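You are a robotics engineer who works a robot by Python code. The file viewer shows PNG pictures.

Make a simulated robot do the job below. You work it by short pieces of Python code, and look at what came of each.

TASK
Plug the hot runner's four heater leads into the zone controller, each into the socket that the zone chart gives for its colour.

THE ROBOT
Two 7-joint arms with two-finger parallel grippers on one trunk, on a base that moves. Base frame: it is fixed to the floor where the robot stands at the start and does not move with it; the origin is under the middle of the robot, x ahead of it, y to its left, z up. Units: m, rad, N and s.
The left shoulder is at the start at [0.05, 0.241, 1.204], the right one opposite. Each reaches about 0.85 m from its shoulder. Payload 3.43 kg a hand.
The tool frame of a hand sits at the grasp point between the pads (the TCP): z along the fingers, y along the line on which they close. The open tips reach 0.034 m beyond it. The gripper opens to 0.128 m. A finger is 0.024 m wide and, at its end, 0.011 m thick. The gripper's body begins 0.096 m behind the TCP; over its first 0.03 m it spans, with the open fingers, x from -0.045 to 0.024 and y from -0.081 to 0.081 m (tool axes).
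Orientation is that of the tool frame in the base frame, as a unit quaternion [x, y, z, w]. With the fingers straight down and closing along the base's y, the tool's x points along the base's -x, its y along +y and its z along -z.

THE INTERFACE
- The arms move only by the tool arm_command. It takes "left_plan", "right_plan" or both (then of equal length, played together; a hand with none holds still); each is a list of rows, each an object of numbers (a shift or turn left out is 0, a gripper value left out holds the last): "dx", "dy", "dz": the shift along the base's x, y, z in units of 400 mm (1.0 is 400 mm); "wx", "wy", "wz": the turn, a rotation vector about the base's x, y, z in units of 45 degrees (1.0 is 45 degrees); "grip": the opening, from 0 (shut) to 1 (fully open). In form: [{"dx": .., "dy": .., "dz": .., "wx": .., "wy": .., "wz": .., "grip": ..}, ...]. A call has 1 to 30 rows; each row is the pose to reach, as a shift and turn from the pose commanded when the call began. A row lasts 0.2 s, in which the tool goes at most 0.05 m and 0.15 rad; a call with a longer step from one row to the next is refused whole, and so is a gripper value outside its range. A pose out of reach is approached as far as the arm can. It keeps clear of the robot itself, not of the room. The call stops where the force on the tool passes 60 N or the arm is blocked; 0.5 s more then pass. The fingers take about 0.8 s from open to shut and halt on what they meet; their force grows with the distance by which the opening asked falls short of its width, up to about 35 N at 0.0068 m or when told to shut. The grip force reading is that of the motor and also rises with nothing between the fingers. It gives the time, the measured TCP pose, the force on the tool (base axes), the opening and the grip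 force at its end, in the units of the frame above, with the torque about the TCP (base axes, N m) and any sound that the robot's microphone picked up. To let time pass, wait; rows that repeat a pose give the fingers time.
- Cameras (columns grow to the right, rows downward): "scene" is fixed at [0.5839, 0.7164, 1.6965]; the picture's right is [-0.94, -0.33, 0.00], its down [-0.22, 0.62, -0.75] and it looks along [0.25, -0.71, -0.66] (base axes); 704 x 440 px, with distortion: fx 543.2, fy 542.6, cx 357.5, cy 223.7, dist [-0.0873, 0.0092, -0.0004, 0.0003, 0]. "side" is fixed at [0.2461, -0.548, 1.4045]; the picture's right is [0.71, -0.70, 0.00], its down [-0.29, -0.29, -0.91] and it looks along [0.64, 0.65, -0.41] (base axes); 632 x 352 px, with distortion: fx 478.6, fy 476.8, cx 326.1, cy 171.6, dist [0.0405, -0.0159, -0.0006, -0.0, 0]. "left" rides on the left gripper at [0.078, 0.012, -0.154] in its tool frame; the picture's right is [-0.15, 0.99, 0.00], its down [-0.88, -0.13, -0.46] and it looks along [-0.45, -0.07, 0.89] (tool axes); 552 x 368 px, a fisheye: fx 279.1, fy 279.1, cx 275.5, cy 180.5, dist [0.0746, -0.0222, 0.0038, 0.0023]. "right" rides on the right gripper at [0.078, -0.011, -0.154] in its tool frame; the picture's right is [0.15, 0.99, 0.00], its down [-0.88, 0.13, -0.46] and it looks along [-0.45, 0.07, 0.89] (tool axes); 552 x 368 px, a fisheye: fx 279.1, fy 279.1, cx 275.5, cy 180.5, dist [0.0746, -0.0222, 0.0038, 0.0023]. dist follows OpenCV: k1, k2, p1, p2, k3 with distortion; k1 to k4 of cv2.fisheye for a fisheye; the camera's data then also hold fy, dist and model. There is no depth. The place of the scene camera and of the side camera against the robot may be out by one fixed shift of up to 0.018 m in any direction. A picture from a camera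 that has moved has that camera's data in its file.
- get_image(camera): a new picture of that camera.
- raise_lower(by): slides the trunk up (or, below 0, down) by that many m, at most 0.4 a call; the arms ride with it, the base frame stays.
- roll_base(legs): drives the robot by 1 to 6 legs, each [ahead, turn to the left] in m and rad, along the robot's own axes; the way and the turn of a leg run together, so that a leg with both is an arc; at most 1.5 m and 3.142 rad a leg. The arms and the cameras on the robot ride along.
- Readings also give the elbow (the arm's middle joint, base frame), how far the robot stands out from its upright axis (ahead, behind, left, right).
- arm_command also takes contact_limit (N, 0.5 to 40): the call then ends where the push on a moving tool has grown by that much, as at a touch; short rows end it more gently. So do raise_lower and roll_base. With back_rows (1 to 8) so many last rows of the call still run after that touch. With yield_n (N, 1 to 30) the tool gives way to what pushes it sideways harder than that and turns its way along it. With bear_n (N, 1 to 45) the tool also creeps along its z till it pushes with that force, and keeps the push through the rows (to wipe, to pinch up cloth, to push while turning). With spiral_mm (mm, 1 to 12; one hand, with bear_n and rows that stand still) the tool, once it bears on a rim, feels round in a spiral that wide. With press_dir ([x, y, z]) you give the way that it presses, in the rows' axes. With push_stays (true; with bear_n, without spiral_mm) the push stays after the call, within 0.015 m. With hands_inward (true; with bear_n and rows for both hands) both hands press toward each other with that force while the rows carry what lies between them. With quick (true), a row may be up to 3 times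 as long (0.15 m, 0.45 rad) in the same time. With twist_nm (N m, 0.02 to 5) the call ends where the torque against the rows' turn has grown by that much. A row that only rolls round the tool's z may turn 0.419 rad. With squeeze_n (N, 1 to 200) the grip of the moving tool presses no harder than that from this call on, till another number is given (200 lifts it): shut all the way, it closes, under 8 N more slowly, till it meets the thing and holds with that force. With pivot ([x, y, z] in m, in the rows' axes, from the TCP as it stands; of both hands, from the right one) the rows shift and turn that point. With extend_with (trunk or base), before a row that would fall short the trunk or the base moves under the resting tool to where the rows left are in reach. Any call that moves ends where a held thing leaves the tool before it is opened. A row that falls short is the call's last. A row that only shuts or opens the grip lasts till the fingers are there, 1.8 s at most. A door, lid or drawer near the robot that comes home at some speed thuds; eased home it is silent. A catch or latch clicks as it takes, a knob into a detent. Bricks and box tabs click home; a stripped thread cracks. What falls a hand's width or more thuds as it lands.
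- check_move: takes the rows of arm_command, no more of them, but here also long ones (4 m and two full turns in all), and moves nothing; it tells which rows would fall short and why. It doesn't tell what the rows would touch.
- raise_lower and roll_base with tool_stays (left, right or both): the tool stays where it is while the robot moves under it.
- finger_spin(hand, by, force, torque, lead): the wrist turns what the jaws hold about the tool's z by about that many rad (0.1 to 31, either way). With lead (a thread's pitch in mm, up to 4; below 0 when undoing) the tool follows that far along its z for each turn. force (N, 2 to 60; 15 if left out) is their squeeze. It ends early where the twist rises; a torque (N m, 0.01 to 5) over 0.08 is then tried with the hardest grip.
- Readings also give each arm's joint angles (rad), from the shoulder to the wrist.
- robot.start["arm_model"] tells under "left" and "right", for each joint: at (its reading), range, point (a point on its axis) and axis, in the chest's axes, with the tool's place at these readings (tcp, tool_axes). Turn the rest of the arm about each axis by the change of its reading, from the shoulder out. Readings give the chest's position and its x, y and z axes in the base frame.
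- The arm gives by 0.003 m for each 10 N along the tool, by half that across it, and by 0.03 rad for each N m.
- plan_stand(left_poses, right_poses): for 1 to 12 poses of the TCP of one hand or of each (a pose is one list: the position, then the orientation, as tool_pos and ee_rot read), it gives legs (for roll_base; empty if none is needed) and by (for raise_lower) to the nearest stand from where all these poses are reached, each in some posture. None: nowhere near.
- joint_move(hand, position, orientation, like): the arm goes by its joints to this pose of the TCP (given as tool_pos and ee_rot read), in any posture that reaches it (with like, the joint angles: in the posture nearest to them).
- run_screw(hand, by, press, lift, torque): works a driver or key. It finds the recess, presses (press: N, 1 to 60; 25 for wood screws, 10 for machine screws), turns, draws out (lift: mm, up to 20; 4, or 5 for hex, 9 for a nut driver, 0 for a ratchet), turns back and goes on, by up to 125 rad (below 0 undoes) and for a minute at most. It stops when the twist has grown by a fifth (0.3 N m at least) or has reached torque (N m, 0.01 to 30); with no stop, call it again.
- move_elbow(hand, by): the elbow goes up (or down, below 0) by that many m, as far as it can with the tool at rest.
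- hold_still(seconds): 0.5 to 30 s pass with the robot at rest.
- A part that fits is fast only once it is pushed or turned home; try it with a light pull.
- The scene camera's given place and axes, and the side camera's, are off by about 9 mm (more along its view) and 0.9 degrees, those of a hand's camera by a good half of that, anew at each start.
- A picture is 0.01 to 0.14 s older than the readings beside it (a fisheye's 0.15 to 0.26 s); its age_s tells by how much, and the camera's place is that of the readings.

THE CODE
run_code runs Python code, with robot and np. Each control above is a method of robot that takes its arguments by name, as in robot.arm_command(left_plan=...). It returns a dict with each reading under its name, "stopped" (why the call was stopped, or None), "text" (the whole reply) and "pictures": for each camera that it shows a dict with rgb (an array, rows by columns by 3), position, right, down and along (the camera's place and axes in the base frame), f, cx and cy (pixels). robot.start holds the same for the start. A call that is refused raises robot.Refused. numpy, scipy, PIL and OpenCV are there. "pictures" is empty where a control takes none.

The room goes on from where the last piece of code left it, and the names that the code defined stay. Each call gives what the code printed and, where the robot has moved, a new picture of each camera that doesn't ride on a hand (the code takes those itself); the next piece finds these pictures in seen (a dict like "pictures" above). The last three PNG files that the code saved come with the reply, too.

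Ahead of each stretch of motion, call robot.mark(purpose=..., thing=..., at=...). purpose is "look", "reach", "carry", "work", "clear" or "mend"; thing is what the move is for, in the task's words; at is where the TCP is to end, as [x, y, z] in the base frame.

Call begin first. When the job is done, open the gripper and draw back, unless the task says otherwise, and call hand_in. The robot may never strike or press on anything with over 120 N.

Request:
begin()

```text
The code runs in /workdir/runs/start0.
time_s: 0.0
left_tool_pos: [0.4307, 0.3104, 1.2393]
left_ee_rot: [-0.001, 1.0, 0.0, 0.0]
left_wrist_force: [0.4, -1.2, -0.4]
left_moment: [0.03, 0.02, -0.02]
left_grip_width: 0.1282
left_grasp_force: 0.1
left_joint angles: [-0.473, 2.386, 0.827, 1.504, 2.276, -1.754, 0.522]
left_elbow: [0.1704, 0.4433, 1.4083]
right_tool_pos: [0.4348, -0.0673, 1.2347]
right_ee_rot: [-0.001, 1.0, 0.0, 0.001]
right_wrist_force: [-0.3, 0.8, -0.1]
right_moment: [0.04, 0.02, -0.01]
right_grip_width: 0.1278
right_grasp_force: 0.1
right_joint angles: [2.119, 0.307, -1.485, 1.358, 2.053, -1.908, 1.157]
right_elbow: [0.3066, -0.3184, 1.361]
trunk travel left (down, up): [-0.375, 0.026]
robot x, y, heading: [-0.0049, 0.0019, -0.002]
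stands out: [0.48, 0.28, 0.517, 0.38]
chest position: [0.0005, 0.0005, 1.2037]
chest axes: [[1.0, 0.0, 0.0], [0.0, 1.0, 0.0], [0.0, 0.0, 1.0]]
at 0 s; pictures: scene, side
```

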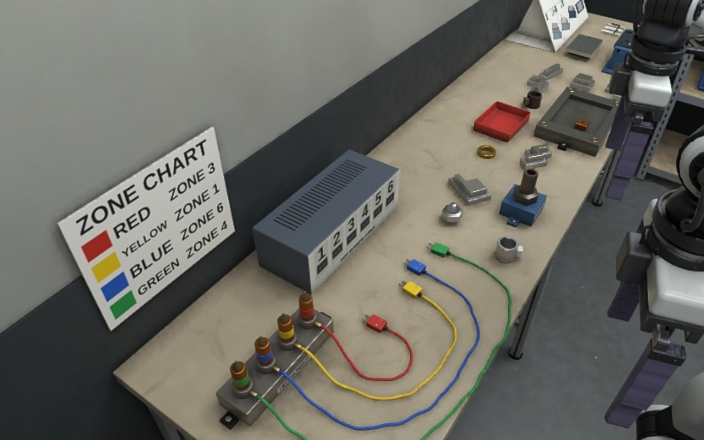

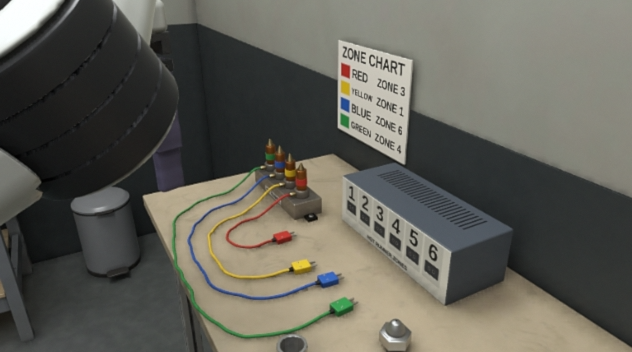

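```python
import cv2, json
from PIL import Image
print(robot.start.keys())
for k,v in robot.start.items():
    if k not in ('pictures',): print(k, v if k!='text' else '')
P0={}
for c in ['scene','side','left','right']:
    r=robot.get_image(camera=c)
    p=r['pictures'][c]; P0[c]=p
    print(c,{k:v for k,v in p.items() if k!='rgb'})
def up(img,s,box=None):
    if box: img=img[box[1]:box[3],box[0]:box[2]]
    return cv2.resize(img,None,fx=s,fy=s,interpolation=cv2.INTER_CUBIC)
Image.fromarray(up(P0['scene']['rgb'],4,(200,130,540,440))).save('a.png')
Image.fromarray(up(P0['side']['rgb'],4,(160,120,530,352))).save('b.png')
Image.fromarray(np.vstack([up(P0['left']['rgb'],2),up(P0['right']['rgb'],2)])).save('c.png')
```

```text
dict_keys(['stopped', 'text', 'time_s', 'left_tool_pos', 'left_ee_rot', 'left_wrist_force', 'left_moment', 'left_grip_width', 'left_grasp_force', 'left_joint angles', 'left_elbow', 'right_tool_pos', 'right_ee_rot', 'right_wrist_force', 'right_moment', 'right_grip_width', 'right_grasp_force', 'right_joint angles', 'right_elbow', 'trunk travel left (down, up)', 'robot x, y, heading', 'stands out', 'chest position', 'chest axes', 'pictures', 'arm_model'])
stopped None
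text 
time_s 0.0
left_tool_pos [0.4307, 0.3104, 1.2393]
left_ee_rot [-0.001, 1.0, 0.0, 0.0]
left_wrist_force [0.4, -1.2, -0.4]
left_moment [0.03, 0.02, -0.02]
left_grip_width 0.1282
left_grasp_force 0.1
left_joint angles [-0.473, 2.386, 0.827, 1.504, 2.276, -1.754, 0.522]
left_elbow [0.1704, 0.4433, 1.4083]
right_tool_pos [0.4348, -0.0673, 1.2347]
right_ee_rot [-0.001, 1.0, 0.0, 0.001]
right_wrist_force [-0.3, 0.8, -0.1]
right_moment [0.04, 0.02, -0.01]
right_grip_width 0.1278
right_grasp_force 0.1
right_joint angles [2.119, 0.307, -1.485, 1.358, 2.053, -1.908, 1.157]
right_elbow [0.3066, -0.3184, 1.361]
trunk travel left (down, up) [-0.375, 0.026]
robot x, y, heading [-0.0049, 0.0019, -0.002]
stands out [0.48, 0.28, 0.517, 0.38]
chest position [0.0005, 0.0005, 1.2037]
chest axes [[1.0, 0.0, 0.0], [0.0, 1.0, 0.0], [0.0, 0.0, 1.0]]
arm_model {'left': {'at': [-0.47368, 2.38587, 0.82798, 1.50517, 2.27556, -1.75458, 0.52255], 'range': [[-1.15192, 2.96706], [-0.40143, 2.56563], [-2.56563, 2.56563], [0.03491, 2.51327], [-2.86234, 2.86234], [-2.00713, 2.00713], [-3.00197, 3.00197]], 'point': [[0.05, 0.1768, 0.0], [0.05, 0.2412, 0.0], [0.0809, 0.3049, 0.0602], [0.1696, 0.443, 0.2036], [0.2569, 0.4104, 0.2339], [0.4308, 0.3104, 0.2713], [0.4308, 0.3104, 0.2163]], 'axis': [[0.0, -1.0, 0.0], [0.8899, 0.0, -0.4562], [-0.332, -0.6858, -0.6477], [0.4438, 0.4923, -0.7488], [-0.8524, 0.4899, -0.1831], [-0.4983, -0.867, -0.0001], [-0.0004, 0.0001, 1.0]], 'slides': [False, False, False, False, False, False, False], 'tcp': [0.4309, 0.3104, 0.0353], 'tool_axes': [[-1.0, -0.0009, -0.0004], [-0.0009, 1.0, -0.0001], [0.0004, -0.0001, -1.0]]}, 'right': {'at': [2.119, 0.30805, -1.48458, 1.35804, 2.05198, -1.90764, 1.1568], 'range': [[-1.15192, 2.96706], [-0.40143, 2.56563], [-2.56563, 2.56563],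 [0.03491, 2.51327], [-2.86234, 2.86234], [-2.00713, 2.00713], [-3.00197, 3.00197]], 'point': [[0.05, -0.1767, 0.0], [0.05, -0.2411, 0.0], [0.1256, -0.2693, 0.0462], [0.3064, -0.3162, 0.1586], [0.3578, -0.2431, 0.1991], [0.4353, -0.0669, 0.2665], [0.4353, -0.0669, 0.2115]], 'axis': [[0.0, -1.0, 0.0], [0.5212, 0.0, -0.8534], [0.8133, -0.3032, 0.4967], [-0.5416, -0.0821, 0.8366], [0.3797, 0.864, 0.3306], [0.9155, -0.4024, 0.0], [0.0, 0.0002, -1.0]], 'slides': [False, False, False, False, False, False, False], 'tcp': [0.4353, -0.0669, 0.0305], 'tool_axes': [[-1.0, 0.0002, 0.0], [0.0002, 1.0, 0.0002], [0.0, 0.0002, -1.0]]}}
scene {'position': array([0.5839, 0.7164, 1.6965]), 'right': array([-0.9445, -0.3286,  0.    ]), 'down': array([-0.2175,  0.6249, -0.7498]), 'along': array([ 0.2464, -0.7081, -0.6617]), 'f': 543.2, 'cx': 357.5, 'cy': 223.7, 'fy': 542.6, 'dist': array([-0.0873,  0.0092, -0.0004,  0.0003,  0.    ]), 'model': 'radial', 'age_s': 0.126}
side {'position': array([ 0.2461, -0.548 ,  1.4045]), 'right': array([ 0.7111, -0.7031,  0.    ]), 'down': array([-0.2906, -0.2939, -0.9106]), 'along': array([ 0.6403,  0.6475, -0.4133]), 'f': 478.6, 'cx': 326.1, 'cy': 171.6, 'fy': 476.8, 'dist': array([ 0.0405, -0.0159, -0.0006, -0.    ,  0.    ]), 'model': 'radial', 'age_s': 0.109}
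left {'position': array([0.3538, 0.3222, 1.3916]), 'right': array([0.1452, 0.9895, 0.0013]), 'down': array([ 0.881 , -0.1297,  0.455 ]), 'along': array([ 0.4504, -0.065 , -0.8905]), 'f': 279.1, 'cx': 275.5, 'cy': 180.5, 'fy': 279.1, 'dist': array([ 0.0746, -0.0222,  0.0038,  0.0023]), 'model': 'fisheye', 'age_s': 0.248}
right {'position': array([ 0.3582, -0.0805,  1.3876]), 'right': array([-0.1466,  0.9891,  0.0012]), 'down': array([0.8804, 0.1299, 0.4561]), 'along': array([ 0.4509,  0.0679, -0.89  ]), 'f': 279.1, 'cx': 275.5, 'cy': 180.5, 'fy': 279.1, 'dist': array([ 0.0746, -0.0222,  0.0038,  0.0023]), 'model': 'fisheye', 'age_s': 0.23}
at 0 s; pictures: a.png, b.png, c.png
```

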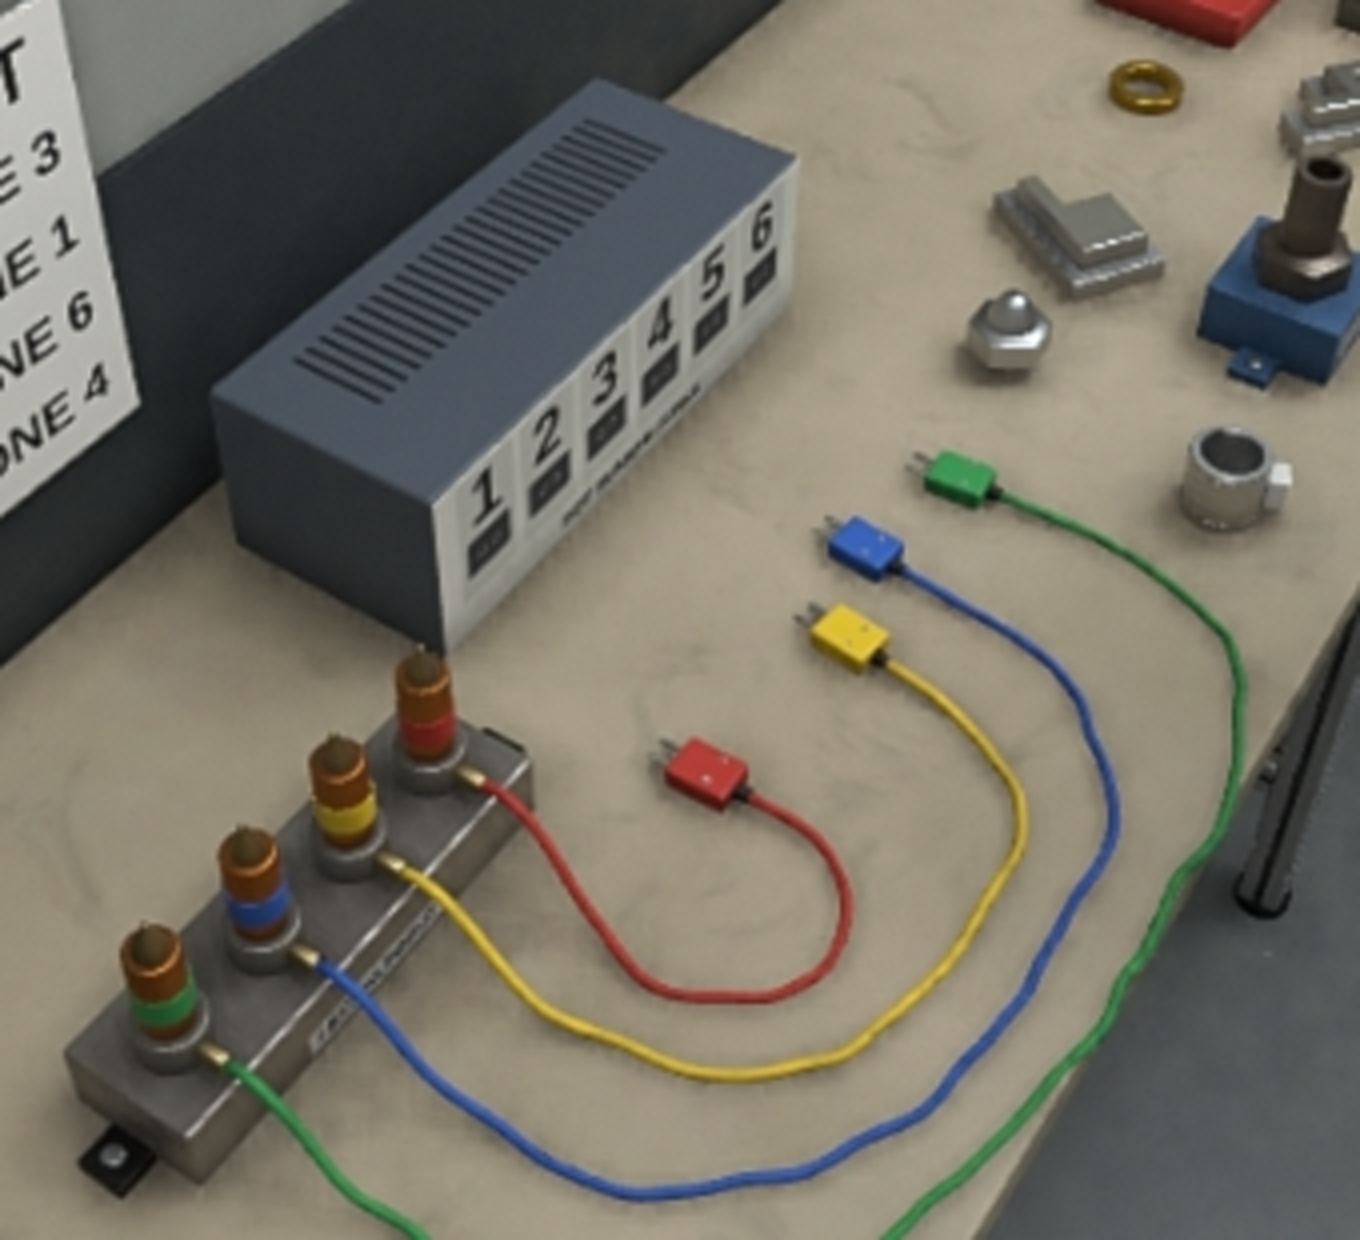

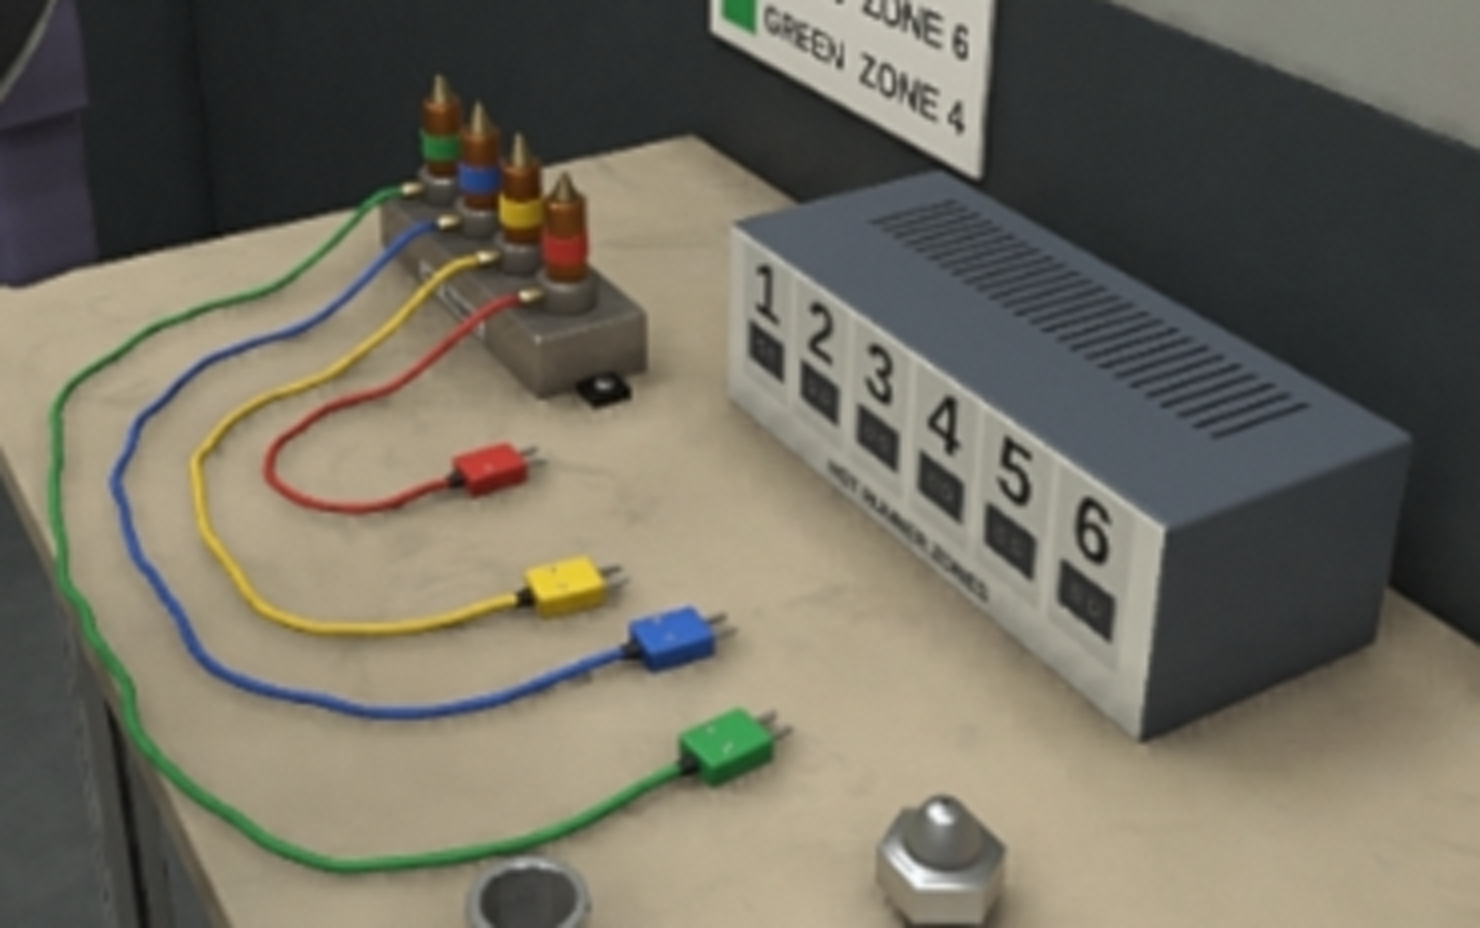

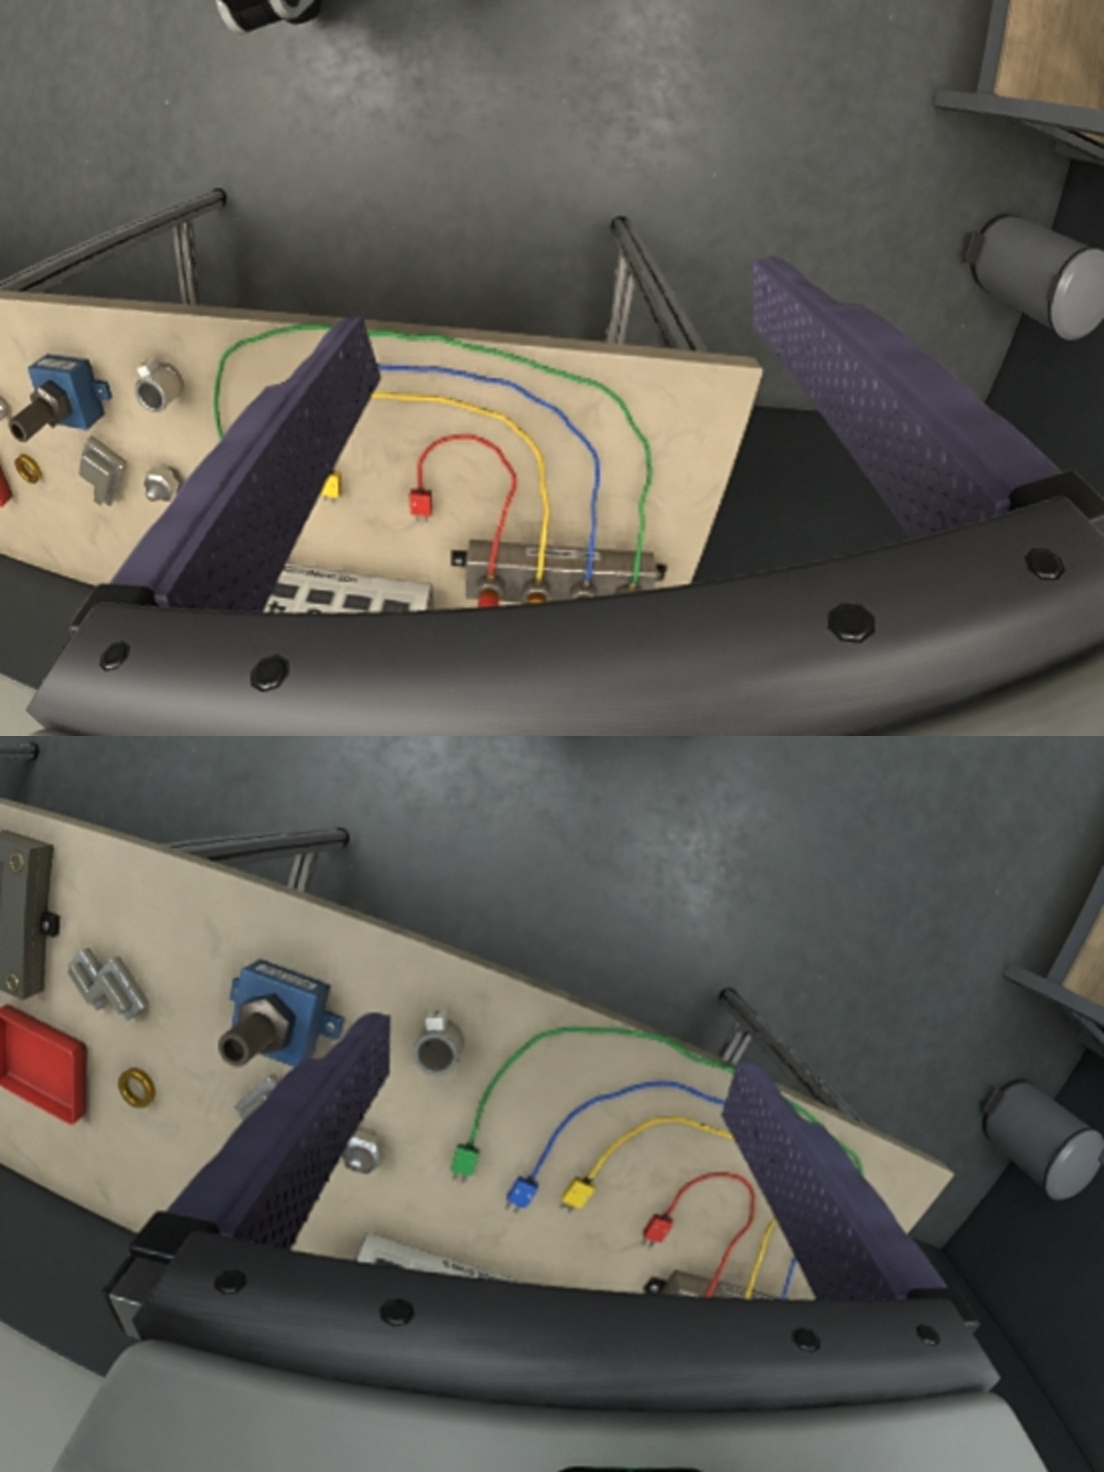

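```python
from scipy.spatial.transform import Rotation as Rot
from scipy.optimize import least_squares
def KD(p):
    K=np.array([[p['f'],0,p['cx']],[0,p['fy'],p['cy']],[0,0,1.]]); return K,np.array(p['dist'],float)
def Rcam(p):
    M=np.array([p['right'],p['down'],p['along']],float).T
    U,_,Vt=np.linalg.svd(M); return U@Vt
def ray(p,uv):
    K,D=KD(p); uv=np.array(uv,float).reshape(-1,1,2)
    n=cv2.fisheye.undistortPoints(uv,K,D) if p['model']=='fisheye' else cv2.undistortPoints(uv,K,D)
    n=n.reshape(-1,2); d=np.c_[n,np.ones(len(n))]@Rcam(p).T
    d/=np.linalg.norm(d,axis=1)[:,None]
    return d[0] if len(d)==1 else d
def proj(p,X):
    K,D=KD(p); X=np.array(X,float).reshape(-1,3); c=(X-np.array(p['position']))@Rcam(p)
    if p['model']=='fisheye':
        uv,_=cv2.fisheye.projectPoints(c.reshape(-1,1,3),np.zeros(3),np.zeros(3),K,D)
    else: uv,_=cv2.projectPoints(c,np.zeros(3),np.zeros(3),K,D)
    uv=uv.reshape(-1,2); return uv[0] if len(uv)==1 else uv
def tri(obs):
    A=np.zeros((3,3));b=np.zeros(3)
    for p,uv in obs:
        d=ray(p,uv);M=np.eye(3)-np.outer(d,d);A+=M;b+=M@np.array(p['position'])
    X=np.linalg.solve(A,b)
    return X,[np.round(proj(p,X)-np.array(uv),1) for p,uv in obs]
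def onz(p,uv,z):
    d=ray(p,uv);o=np.array(p['position']);return o+d*(z-o[2])/d[2]
def crop(img,box,s,grid=10):
    x0,y0,x1,y1=box
    im=cv2.resize(img[y0:y1,x0:x1],None,fx=s,fy=s,interpolation=cv2.INTER_CUBIC).copy()
    if grid:
        for x in range((x0//grid+1)*grid,x1,grid):
            X=int((x-x0+.5)*s); cv2.line(im,(X,0),(X,8),(255,255,0),1); cv2.putText(im,str(x),(X-12,20),0,0.35,(255,255,0),1)
        for y in range((y0//grid+1)*grid,y1,grid):
            Y=int((y-y0+.5)*s); cv2.line(im,(0,Y),(8,Y),(255,255,0),1); cv2.putText(im,str(y),(10,Y+4),0,0.35,(255,255,0),1)
    return im
def sv(n,im): Image.fromarray(im).save(n)
def avg(c,n=6):
    ps=[robot.get_image(camera=c)['pictures'][c] for i in range(n)]
    p=dict(ps[-1]); p['rgb']=np.clip(np.mean([q['rgb'].astype(float) for q in ps],0)+.5,0,255).astype(np.uint8); return p
for c in P0: P0[c]=avg(c)
np.set_printoptions(precision=4,suppress=True)
def A(u,v): return (200+(u+.5)/4-.5,130+(v+.5)/4-.5)
def B(u,v): return (160+(u+.5)/4-.5,120+(v+.5)/4-.5)
pts={'ctl TL':(A(432,503),B(734,224)),'ctl TR':(A(797,158),B(1166,529)),'ctl BL':(A(445,652),B(729,398)),'ctl BR':(A(792,303),B(1141,741)),
'backTL':(A(213,393),B(937,171)),'backTR':(A(598,79),B(1411,437)),
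's1':(A(489,549),B(767,352)),'s2':(A(549,485),B(819,393)),'s3':(A(606,428),B(877,437)),'s4':(A(660,373),B(941,488)),'s5':(A(711,322),B(1010,542)),'s6':(A(760,273),B(1086,601)),
'red':(A(708,766),B(490,460)),'yel':(A(851,630),B(566,577)),'blu':(A(866,541),B(673,629)),'grn':(A(962,471),B(727,736)),
'nut':(A(1015,296),B(941,803))}
for k,(a,b) in pts.items():
    print(k,*tri([(P0['scene'],a),(P0['side'],b)]))
sv('a.png',crop(P0['scene']['rgb'],(355,230,465,345),10))
sv('b.png',crop(P0['side']['rgb'],(260,220,370,325),10))
sv('c.png',crop(P0['side']['rgb'],(335,165,460,310),8))
```

```text
ctl TL [0.9069 0.0698 0.9851] [array([0. , 0.1]), array([ 0., -0.])]
ctl TR [ 0.8193 -0.2428  0.9887] [array([0.4, 0.7]), array([ 0.8, -0.8])]
ctl BL [0.9064 0.0703 0.8809] [array([0.2, 0.3]), array([ 0.2, -0.2])]
ctl BR [ 0.818  -0.2431  0.8861] [array([0. , 0.1]), array([ 0.1, -0.1])]
backTL [1.0368 0.0374 0.9867] [array([0.3, 0.6]), array([ 0.4, -0.4])]
backTR [ 0.9493 -0.2775  0.9901] [array([0.4, 0.9]), array([ 1., -1.])]
s1 [0.8957 0.0355 0.926 ] [array([-0.3, -0.4]), array([-0.3,  0.3])]
s2 [ 0.8818 -0.0134  0.9281] [array([0.1, 0.1]), array([ 0.1, -0.1])]
s3 [ 0.8684 -0.0616  0.9293] [array([0.1, 0.1]), array([ 0.1, -0.1])]
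s4 [ 0.855  -0.1107  0.9298] [array([0.3, 0.4]), array([ 0.4, -0.4])]
s5 [ 0.8415 -0.1587  0.9306] [array([0.3, 0.5]), array([ 0.6, -0.5])]
s6 [ 0.8278 -0.2068  0.932 ] [array([0.4, 0.6]), array([ 0.7, -0.7])]
red [0.7614 0.1008 0.89  ] [array([-0.6, -0.6]), array([-0.7,  0.5])]
yel [ 0.72   -0.0023  0.8917] [array([-0.6, -0.6]), array([-0.8,  0.5])]
blu [ 0.7279 -0.0638  0.8919] [array([-0.4, -0.4]), array([-0.5,  0.4])]
grn [ 0.6925 -0.1299  0.8934] [array([-0.4, -0.4]), array([-0.6,  0.5])]
nut [ 0.6896 -0.2379  0.9304] [array([-0. , -0.1]), array([-0.1,  0.1])]
at 0 s; pictures: a.png, b.png, c.png
```

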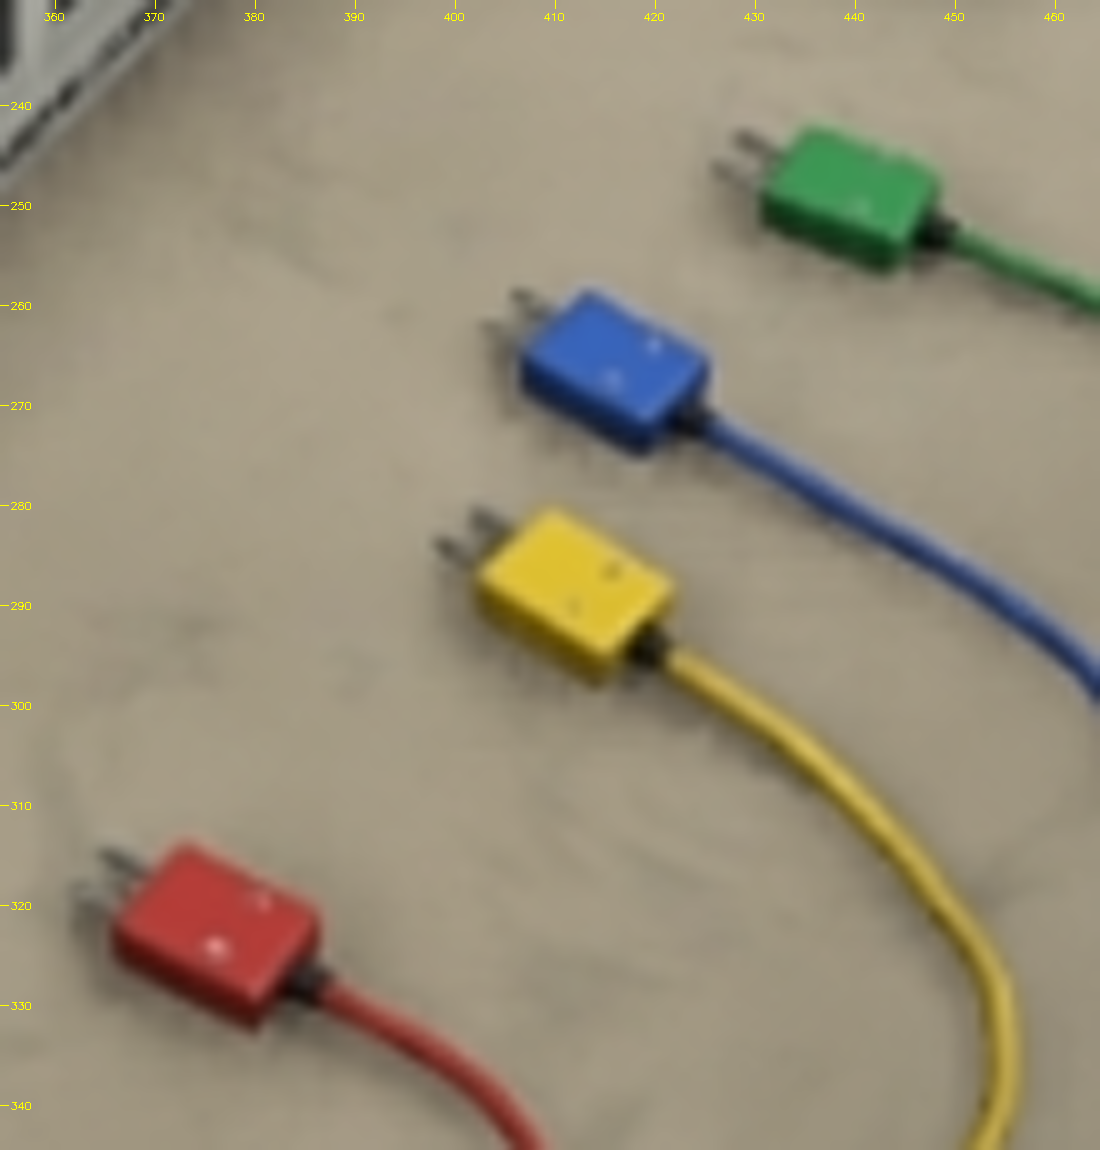

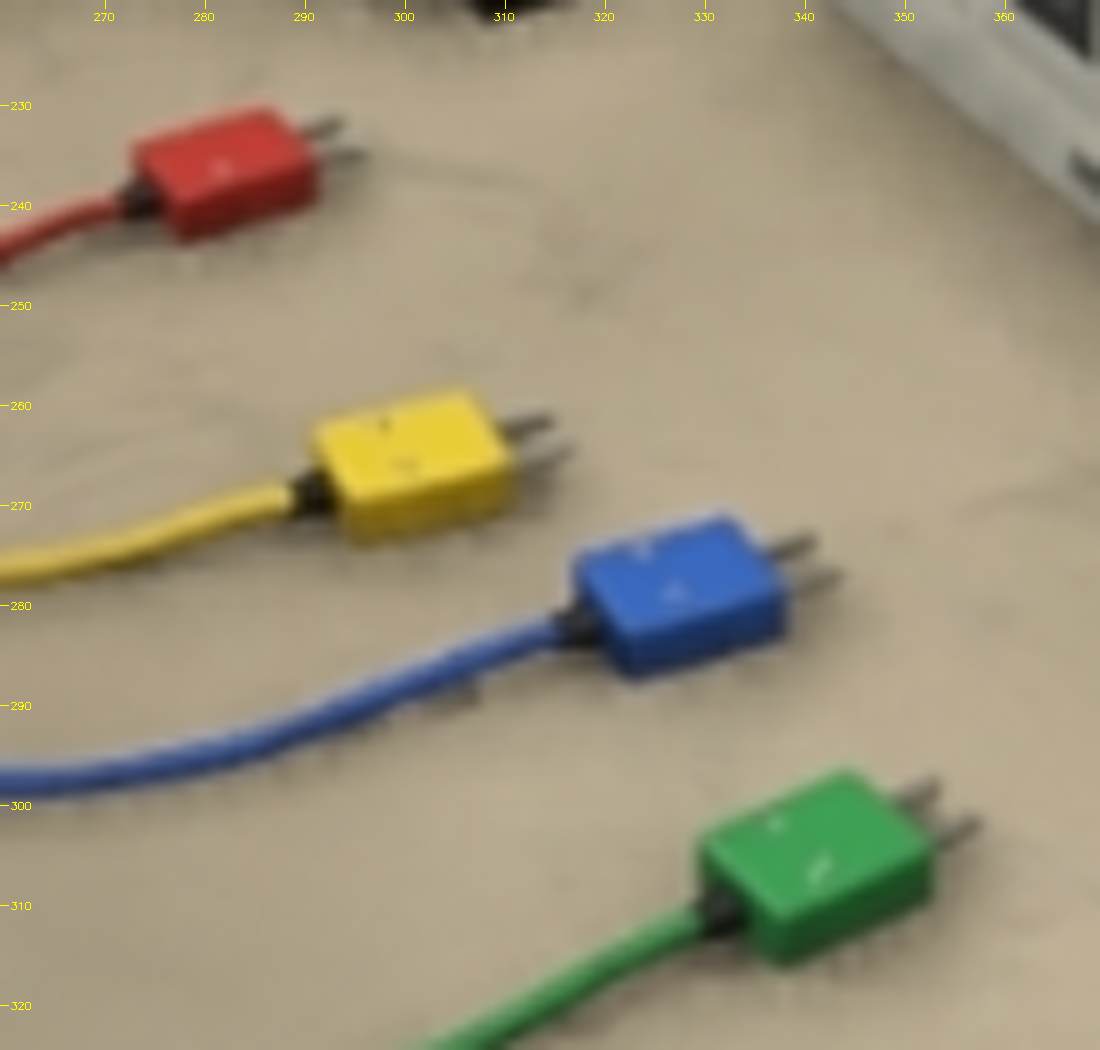

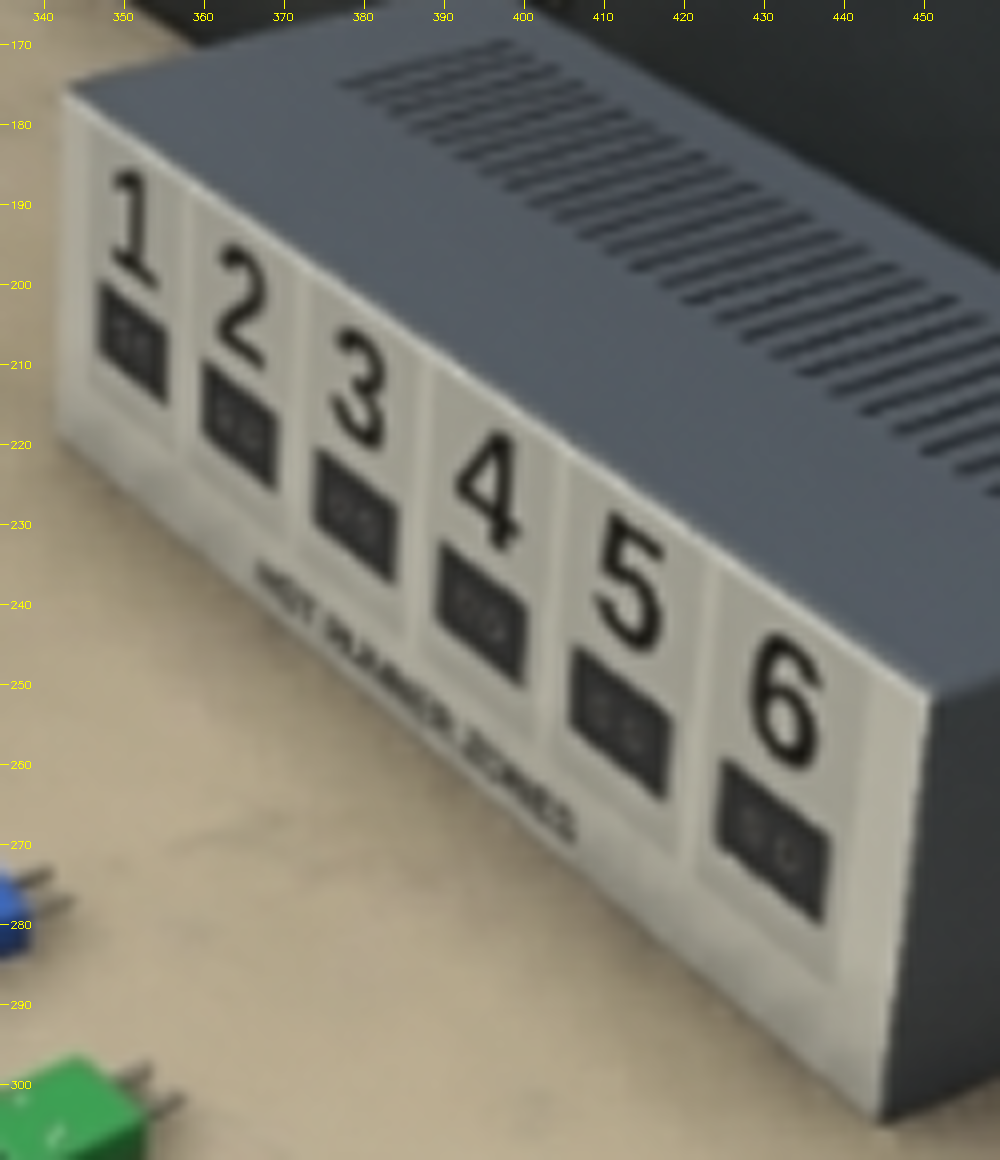

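```python
zt=0.881
print('edge',[onz(P0['scene'],A(*q),zt) for q in [(975,1238),(1360,605)]], onz(P0['side'],(143,195),zt), onz(P0['scene'],(113,373),zt), onz(P0['side'],(332,154),zt))
print('left corner', onz(P0['left'],(381,184),zt))
print('legs', onz(P0['scene'],A(1261,900),0), onz(P0['left'],(110,98),0), onz(P0['left'],(309,111),0), onz(P0['right'],(364,(995-736)/2),0), onz(P0['right'],(171,(835-736)/2),0))
def Rtool(yaw,tilt):
    # fingers down, closing along y, leaned forward by tilt, then yawed
    return Rot.from_euler('z',yaw)*Rot.from_euler('y',-tilt)*Rot.from_quat([0,1,0,0])
yawc=np.arctan2(-0.270,0.963)
R=Rtool(yawc,np.radians(25)); print(R.as_matrix())
def pose(tip,R): return list(np.array(tip)-0.028*R.as_matrix()[:,2])+list(R.as_quat())
n=np.array([np.cos(yawc),np.sin(yawc),0])
poses=[pose(np.array(q)-0.02*n,R) for q in [(0.8957,0.0355,0.929),(0.8278,-0.2068,0.929)]]+[pose(q,R) for q in [(0.7614,0.1008,0.888),(0.72,-0.002,0.888),(0.6925,-0.13,0.888)]]
print(robot.plan_stand(right_poses=poses))
sv('a.png',up(P0['scene']['rgb'],2)); sv('b.png',up(P0['side']['rgb'],2)); 
```

```text
edge [array([0.5897, 0.2863, 0.881 ]), array([ 0.4774, -0.1116,  0.881 ])] [0.6526 0.4818 0.881 ] [1.1639 0.3617 0.881 ] [1.1557 0.3478 0.881 ]
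left corner [0.6535 0.5082 0.881 ]
legs [ 0.4156 -0.5923  0.    ] [ 0.4299 -0.594   0.    ] [0.6918 0.4456 0.    ] [0.6938 0.4433 0.    ] [ 0.4248 -0.5848  0.    ]
[[-0.8727  0.27    0.4069]
 [ 0.2447  0.9629 -0.1141]
 [-0.4226  0.     -0.9063]]
{'stopped': None, 'text': 'legs: [[0.0, 0.244], [0.3092, 0.0], [0.0, -0.244]]\nby: 0.0', 'legs': [[0.0, 0.244], [0.3092, 0.0], [0.0, -0.244]], 'by': 0.0, 'pictures': {}}
at 0 s; pictures: scene, side, a.png, b.png
```

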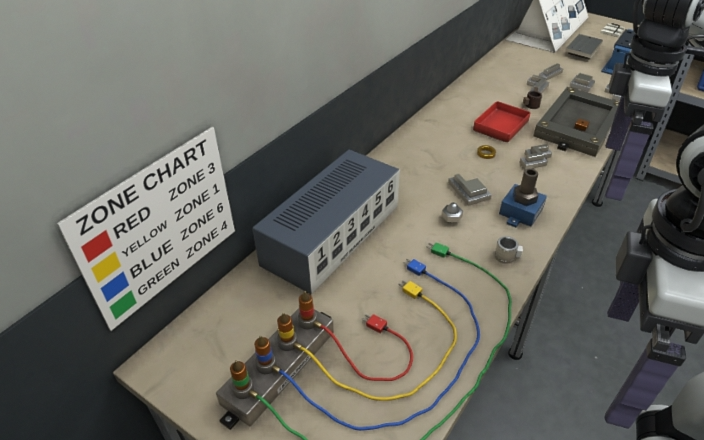

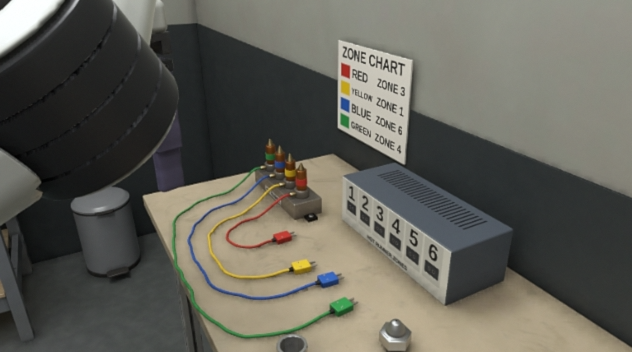

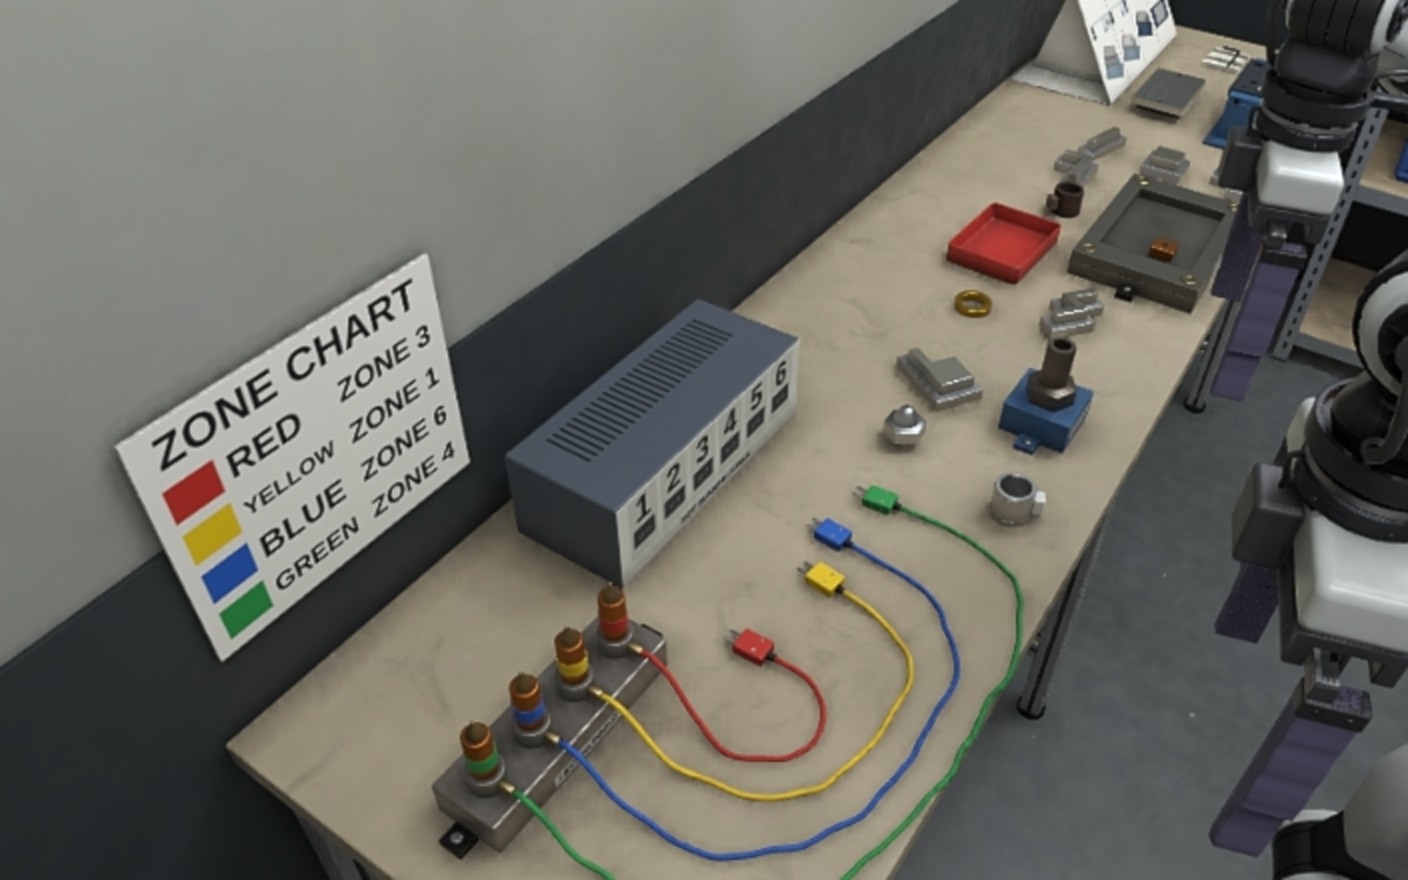

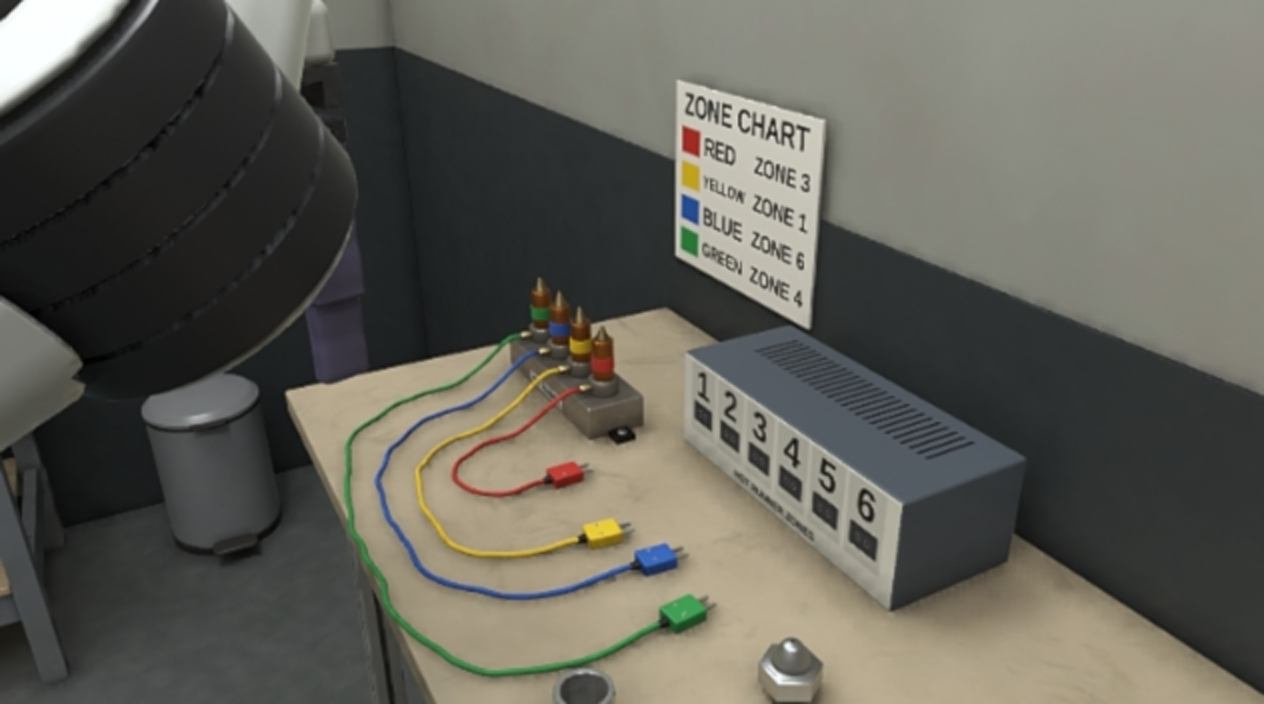

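```python
views=[]
def state(r):
    return {k:r[k] for k in r if k not in('pictures','text')}
def snap(tag,n=6,cam='right'):
    ps=[robot.get_image(camera=cam) for i in range(n)]
    p=dict(ps[-1]['pictures'][cam]); p['f32']=np.mean([q['pictures'][cam]['rgb'].astype(np.float32) for q in ps],0)
    p['rgb']=np.clip(p['f32']+.5,0,255).astype(np.uint8); p['tag']=tag; p['st']=state(last); p['cam']=cam
    if cam=='right': views.append(p)
    return p
last=robot.start
v0=snap('start')
robot.mark(purpose='reach',thing='yellow heater lead plug',at=[0.689,0.017,1.235])
last=robot.roll_base(legs=[[0.25,0.15]])
print(last['text'])
v1=snap('over'); L1=snap('over',cam='left')
print({k:v1[k] for k in ('position','right','down','along')})
sv('a.png',up(v1['rgb'],2.5)); sv('b.png',up(L1['rgb'],2))
```

```text
time_s: 2.4
left_tool_pos: [0.6368, 0.3877, 1.2392]
left_ee_rot: [-0.074, 0.997, 0.0, 0.0]
left_wrist_force: [0.7, 0.5, 0.3]
left_moment: [0.01, 0.0, 0.01]
left_grip_width: 0.1282
left_grasp_force: 0.1
left_joint angles: [-0.473, 2.388, 0.827, 1.503, 2.276, -1.756, 0.522]
left_elbow: [0.3583, 0.4827, 1.4085]
right_tool_pos: [0.6955, 0.0164, 1.234]
right_ee_rot: [-0.074, 0.997, 0.0, 0.0]
right_wrist_force: [-0.5, 0.8, 0.0]
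right_moment: [0.0, 0.0, 0.05]
right_grip_width: 0.1278
right_grasp_force: 0.1
right_joint angles: [2.119, 0.307, -1.485, 1.358, 2.053, -1.908, 1.157]
right_elbow: [0.6044, -0.2509, 1.361]
trunk travel left (down, up): [-0.375, 0.026]
robot x, y, heading: [0.2596, 0.0193, 0.147]
stands out: [0.48, 0.28, 0.517, 0.38]
chest position: [0.2556, 0.0177, 1.2029]
chest axes: [[0.9892, 0.1463, 0.0003], [-0.1463, 0.9892, 0.0001], [-0.0003, -0.0001, 1.0]]
{'position': array([ 0.6209, -0.0082,  1.3869]), 'right': array([-0.2892,  0.9573, -0.0011]), 'down': array([0.8518, 0.2578, 0.456 ]), 'along': array([ 0.4368,  0.131 , -0.89  ])}
at 2 s; pictures: scene, side, a.png, b.png
```

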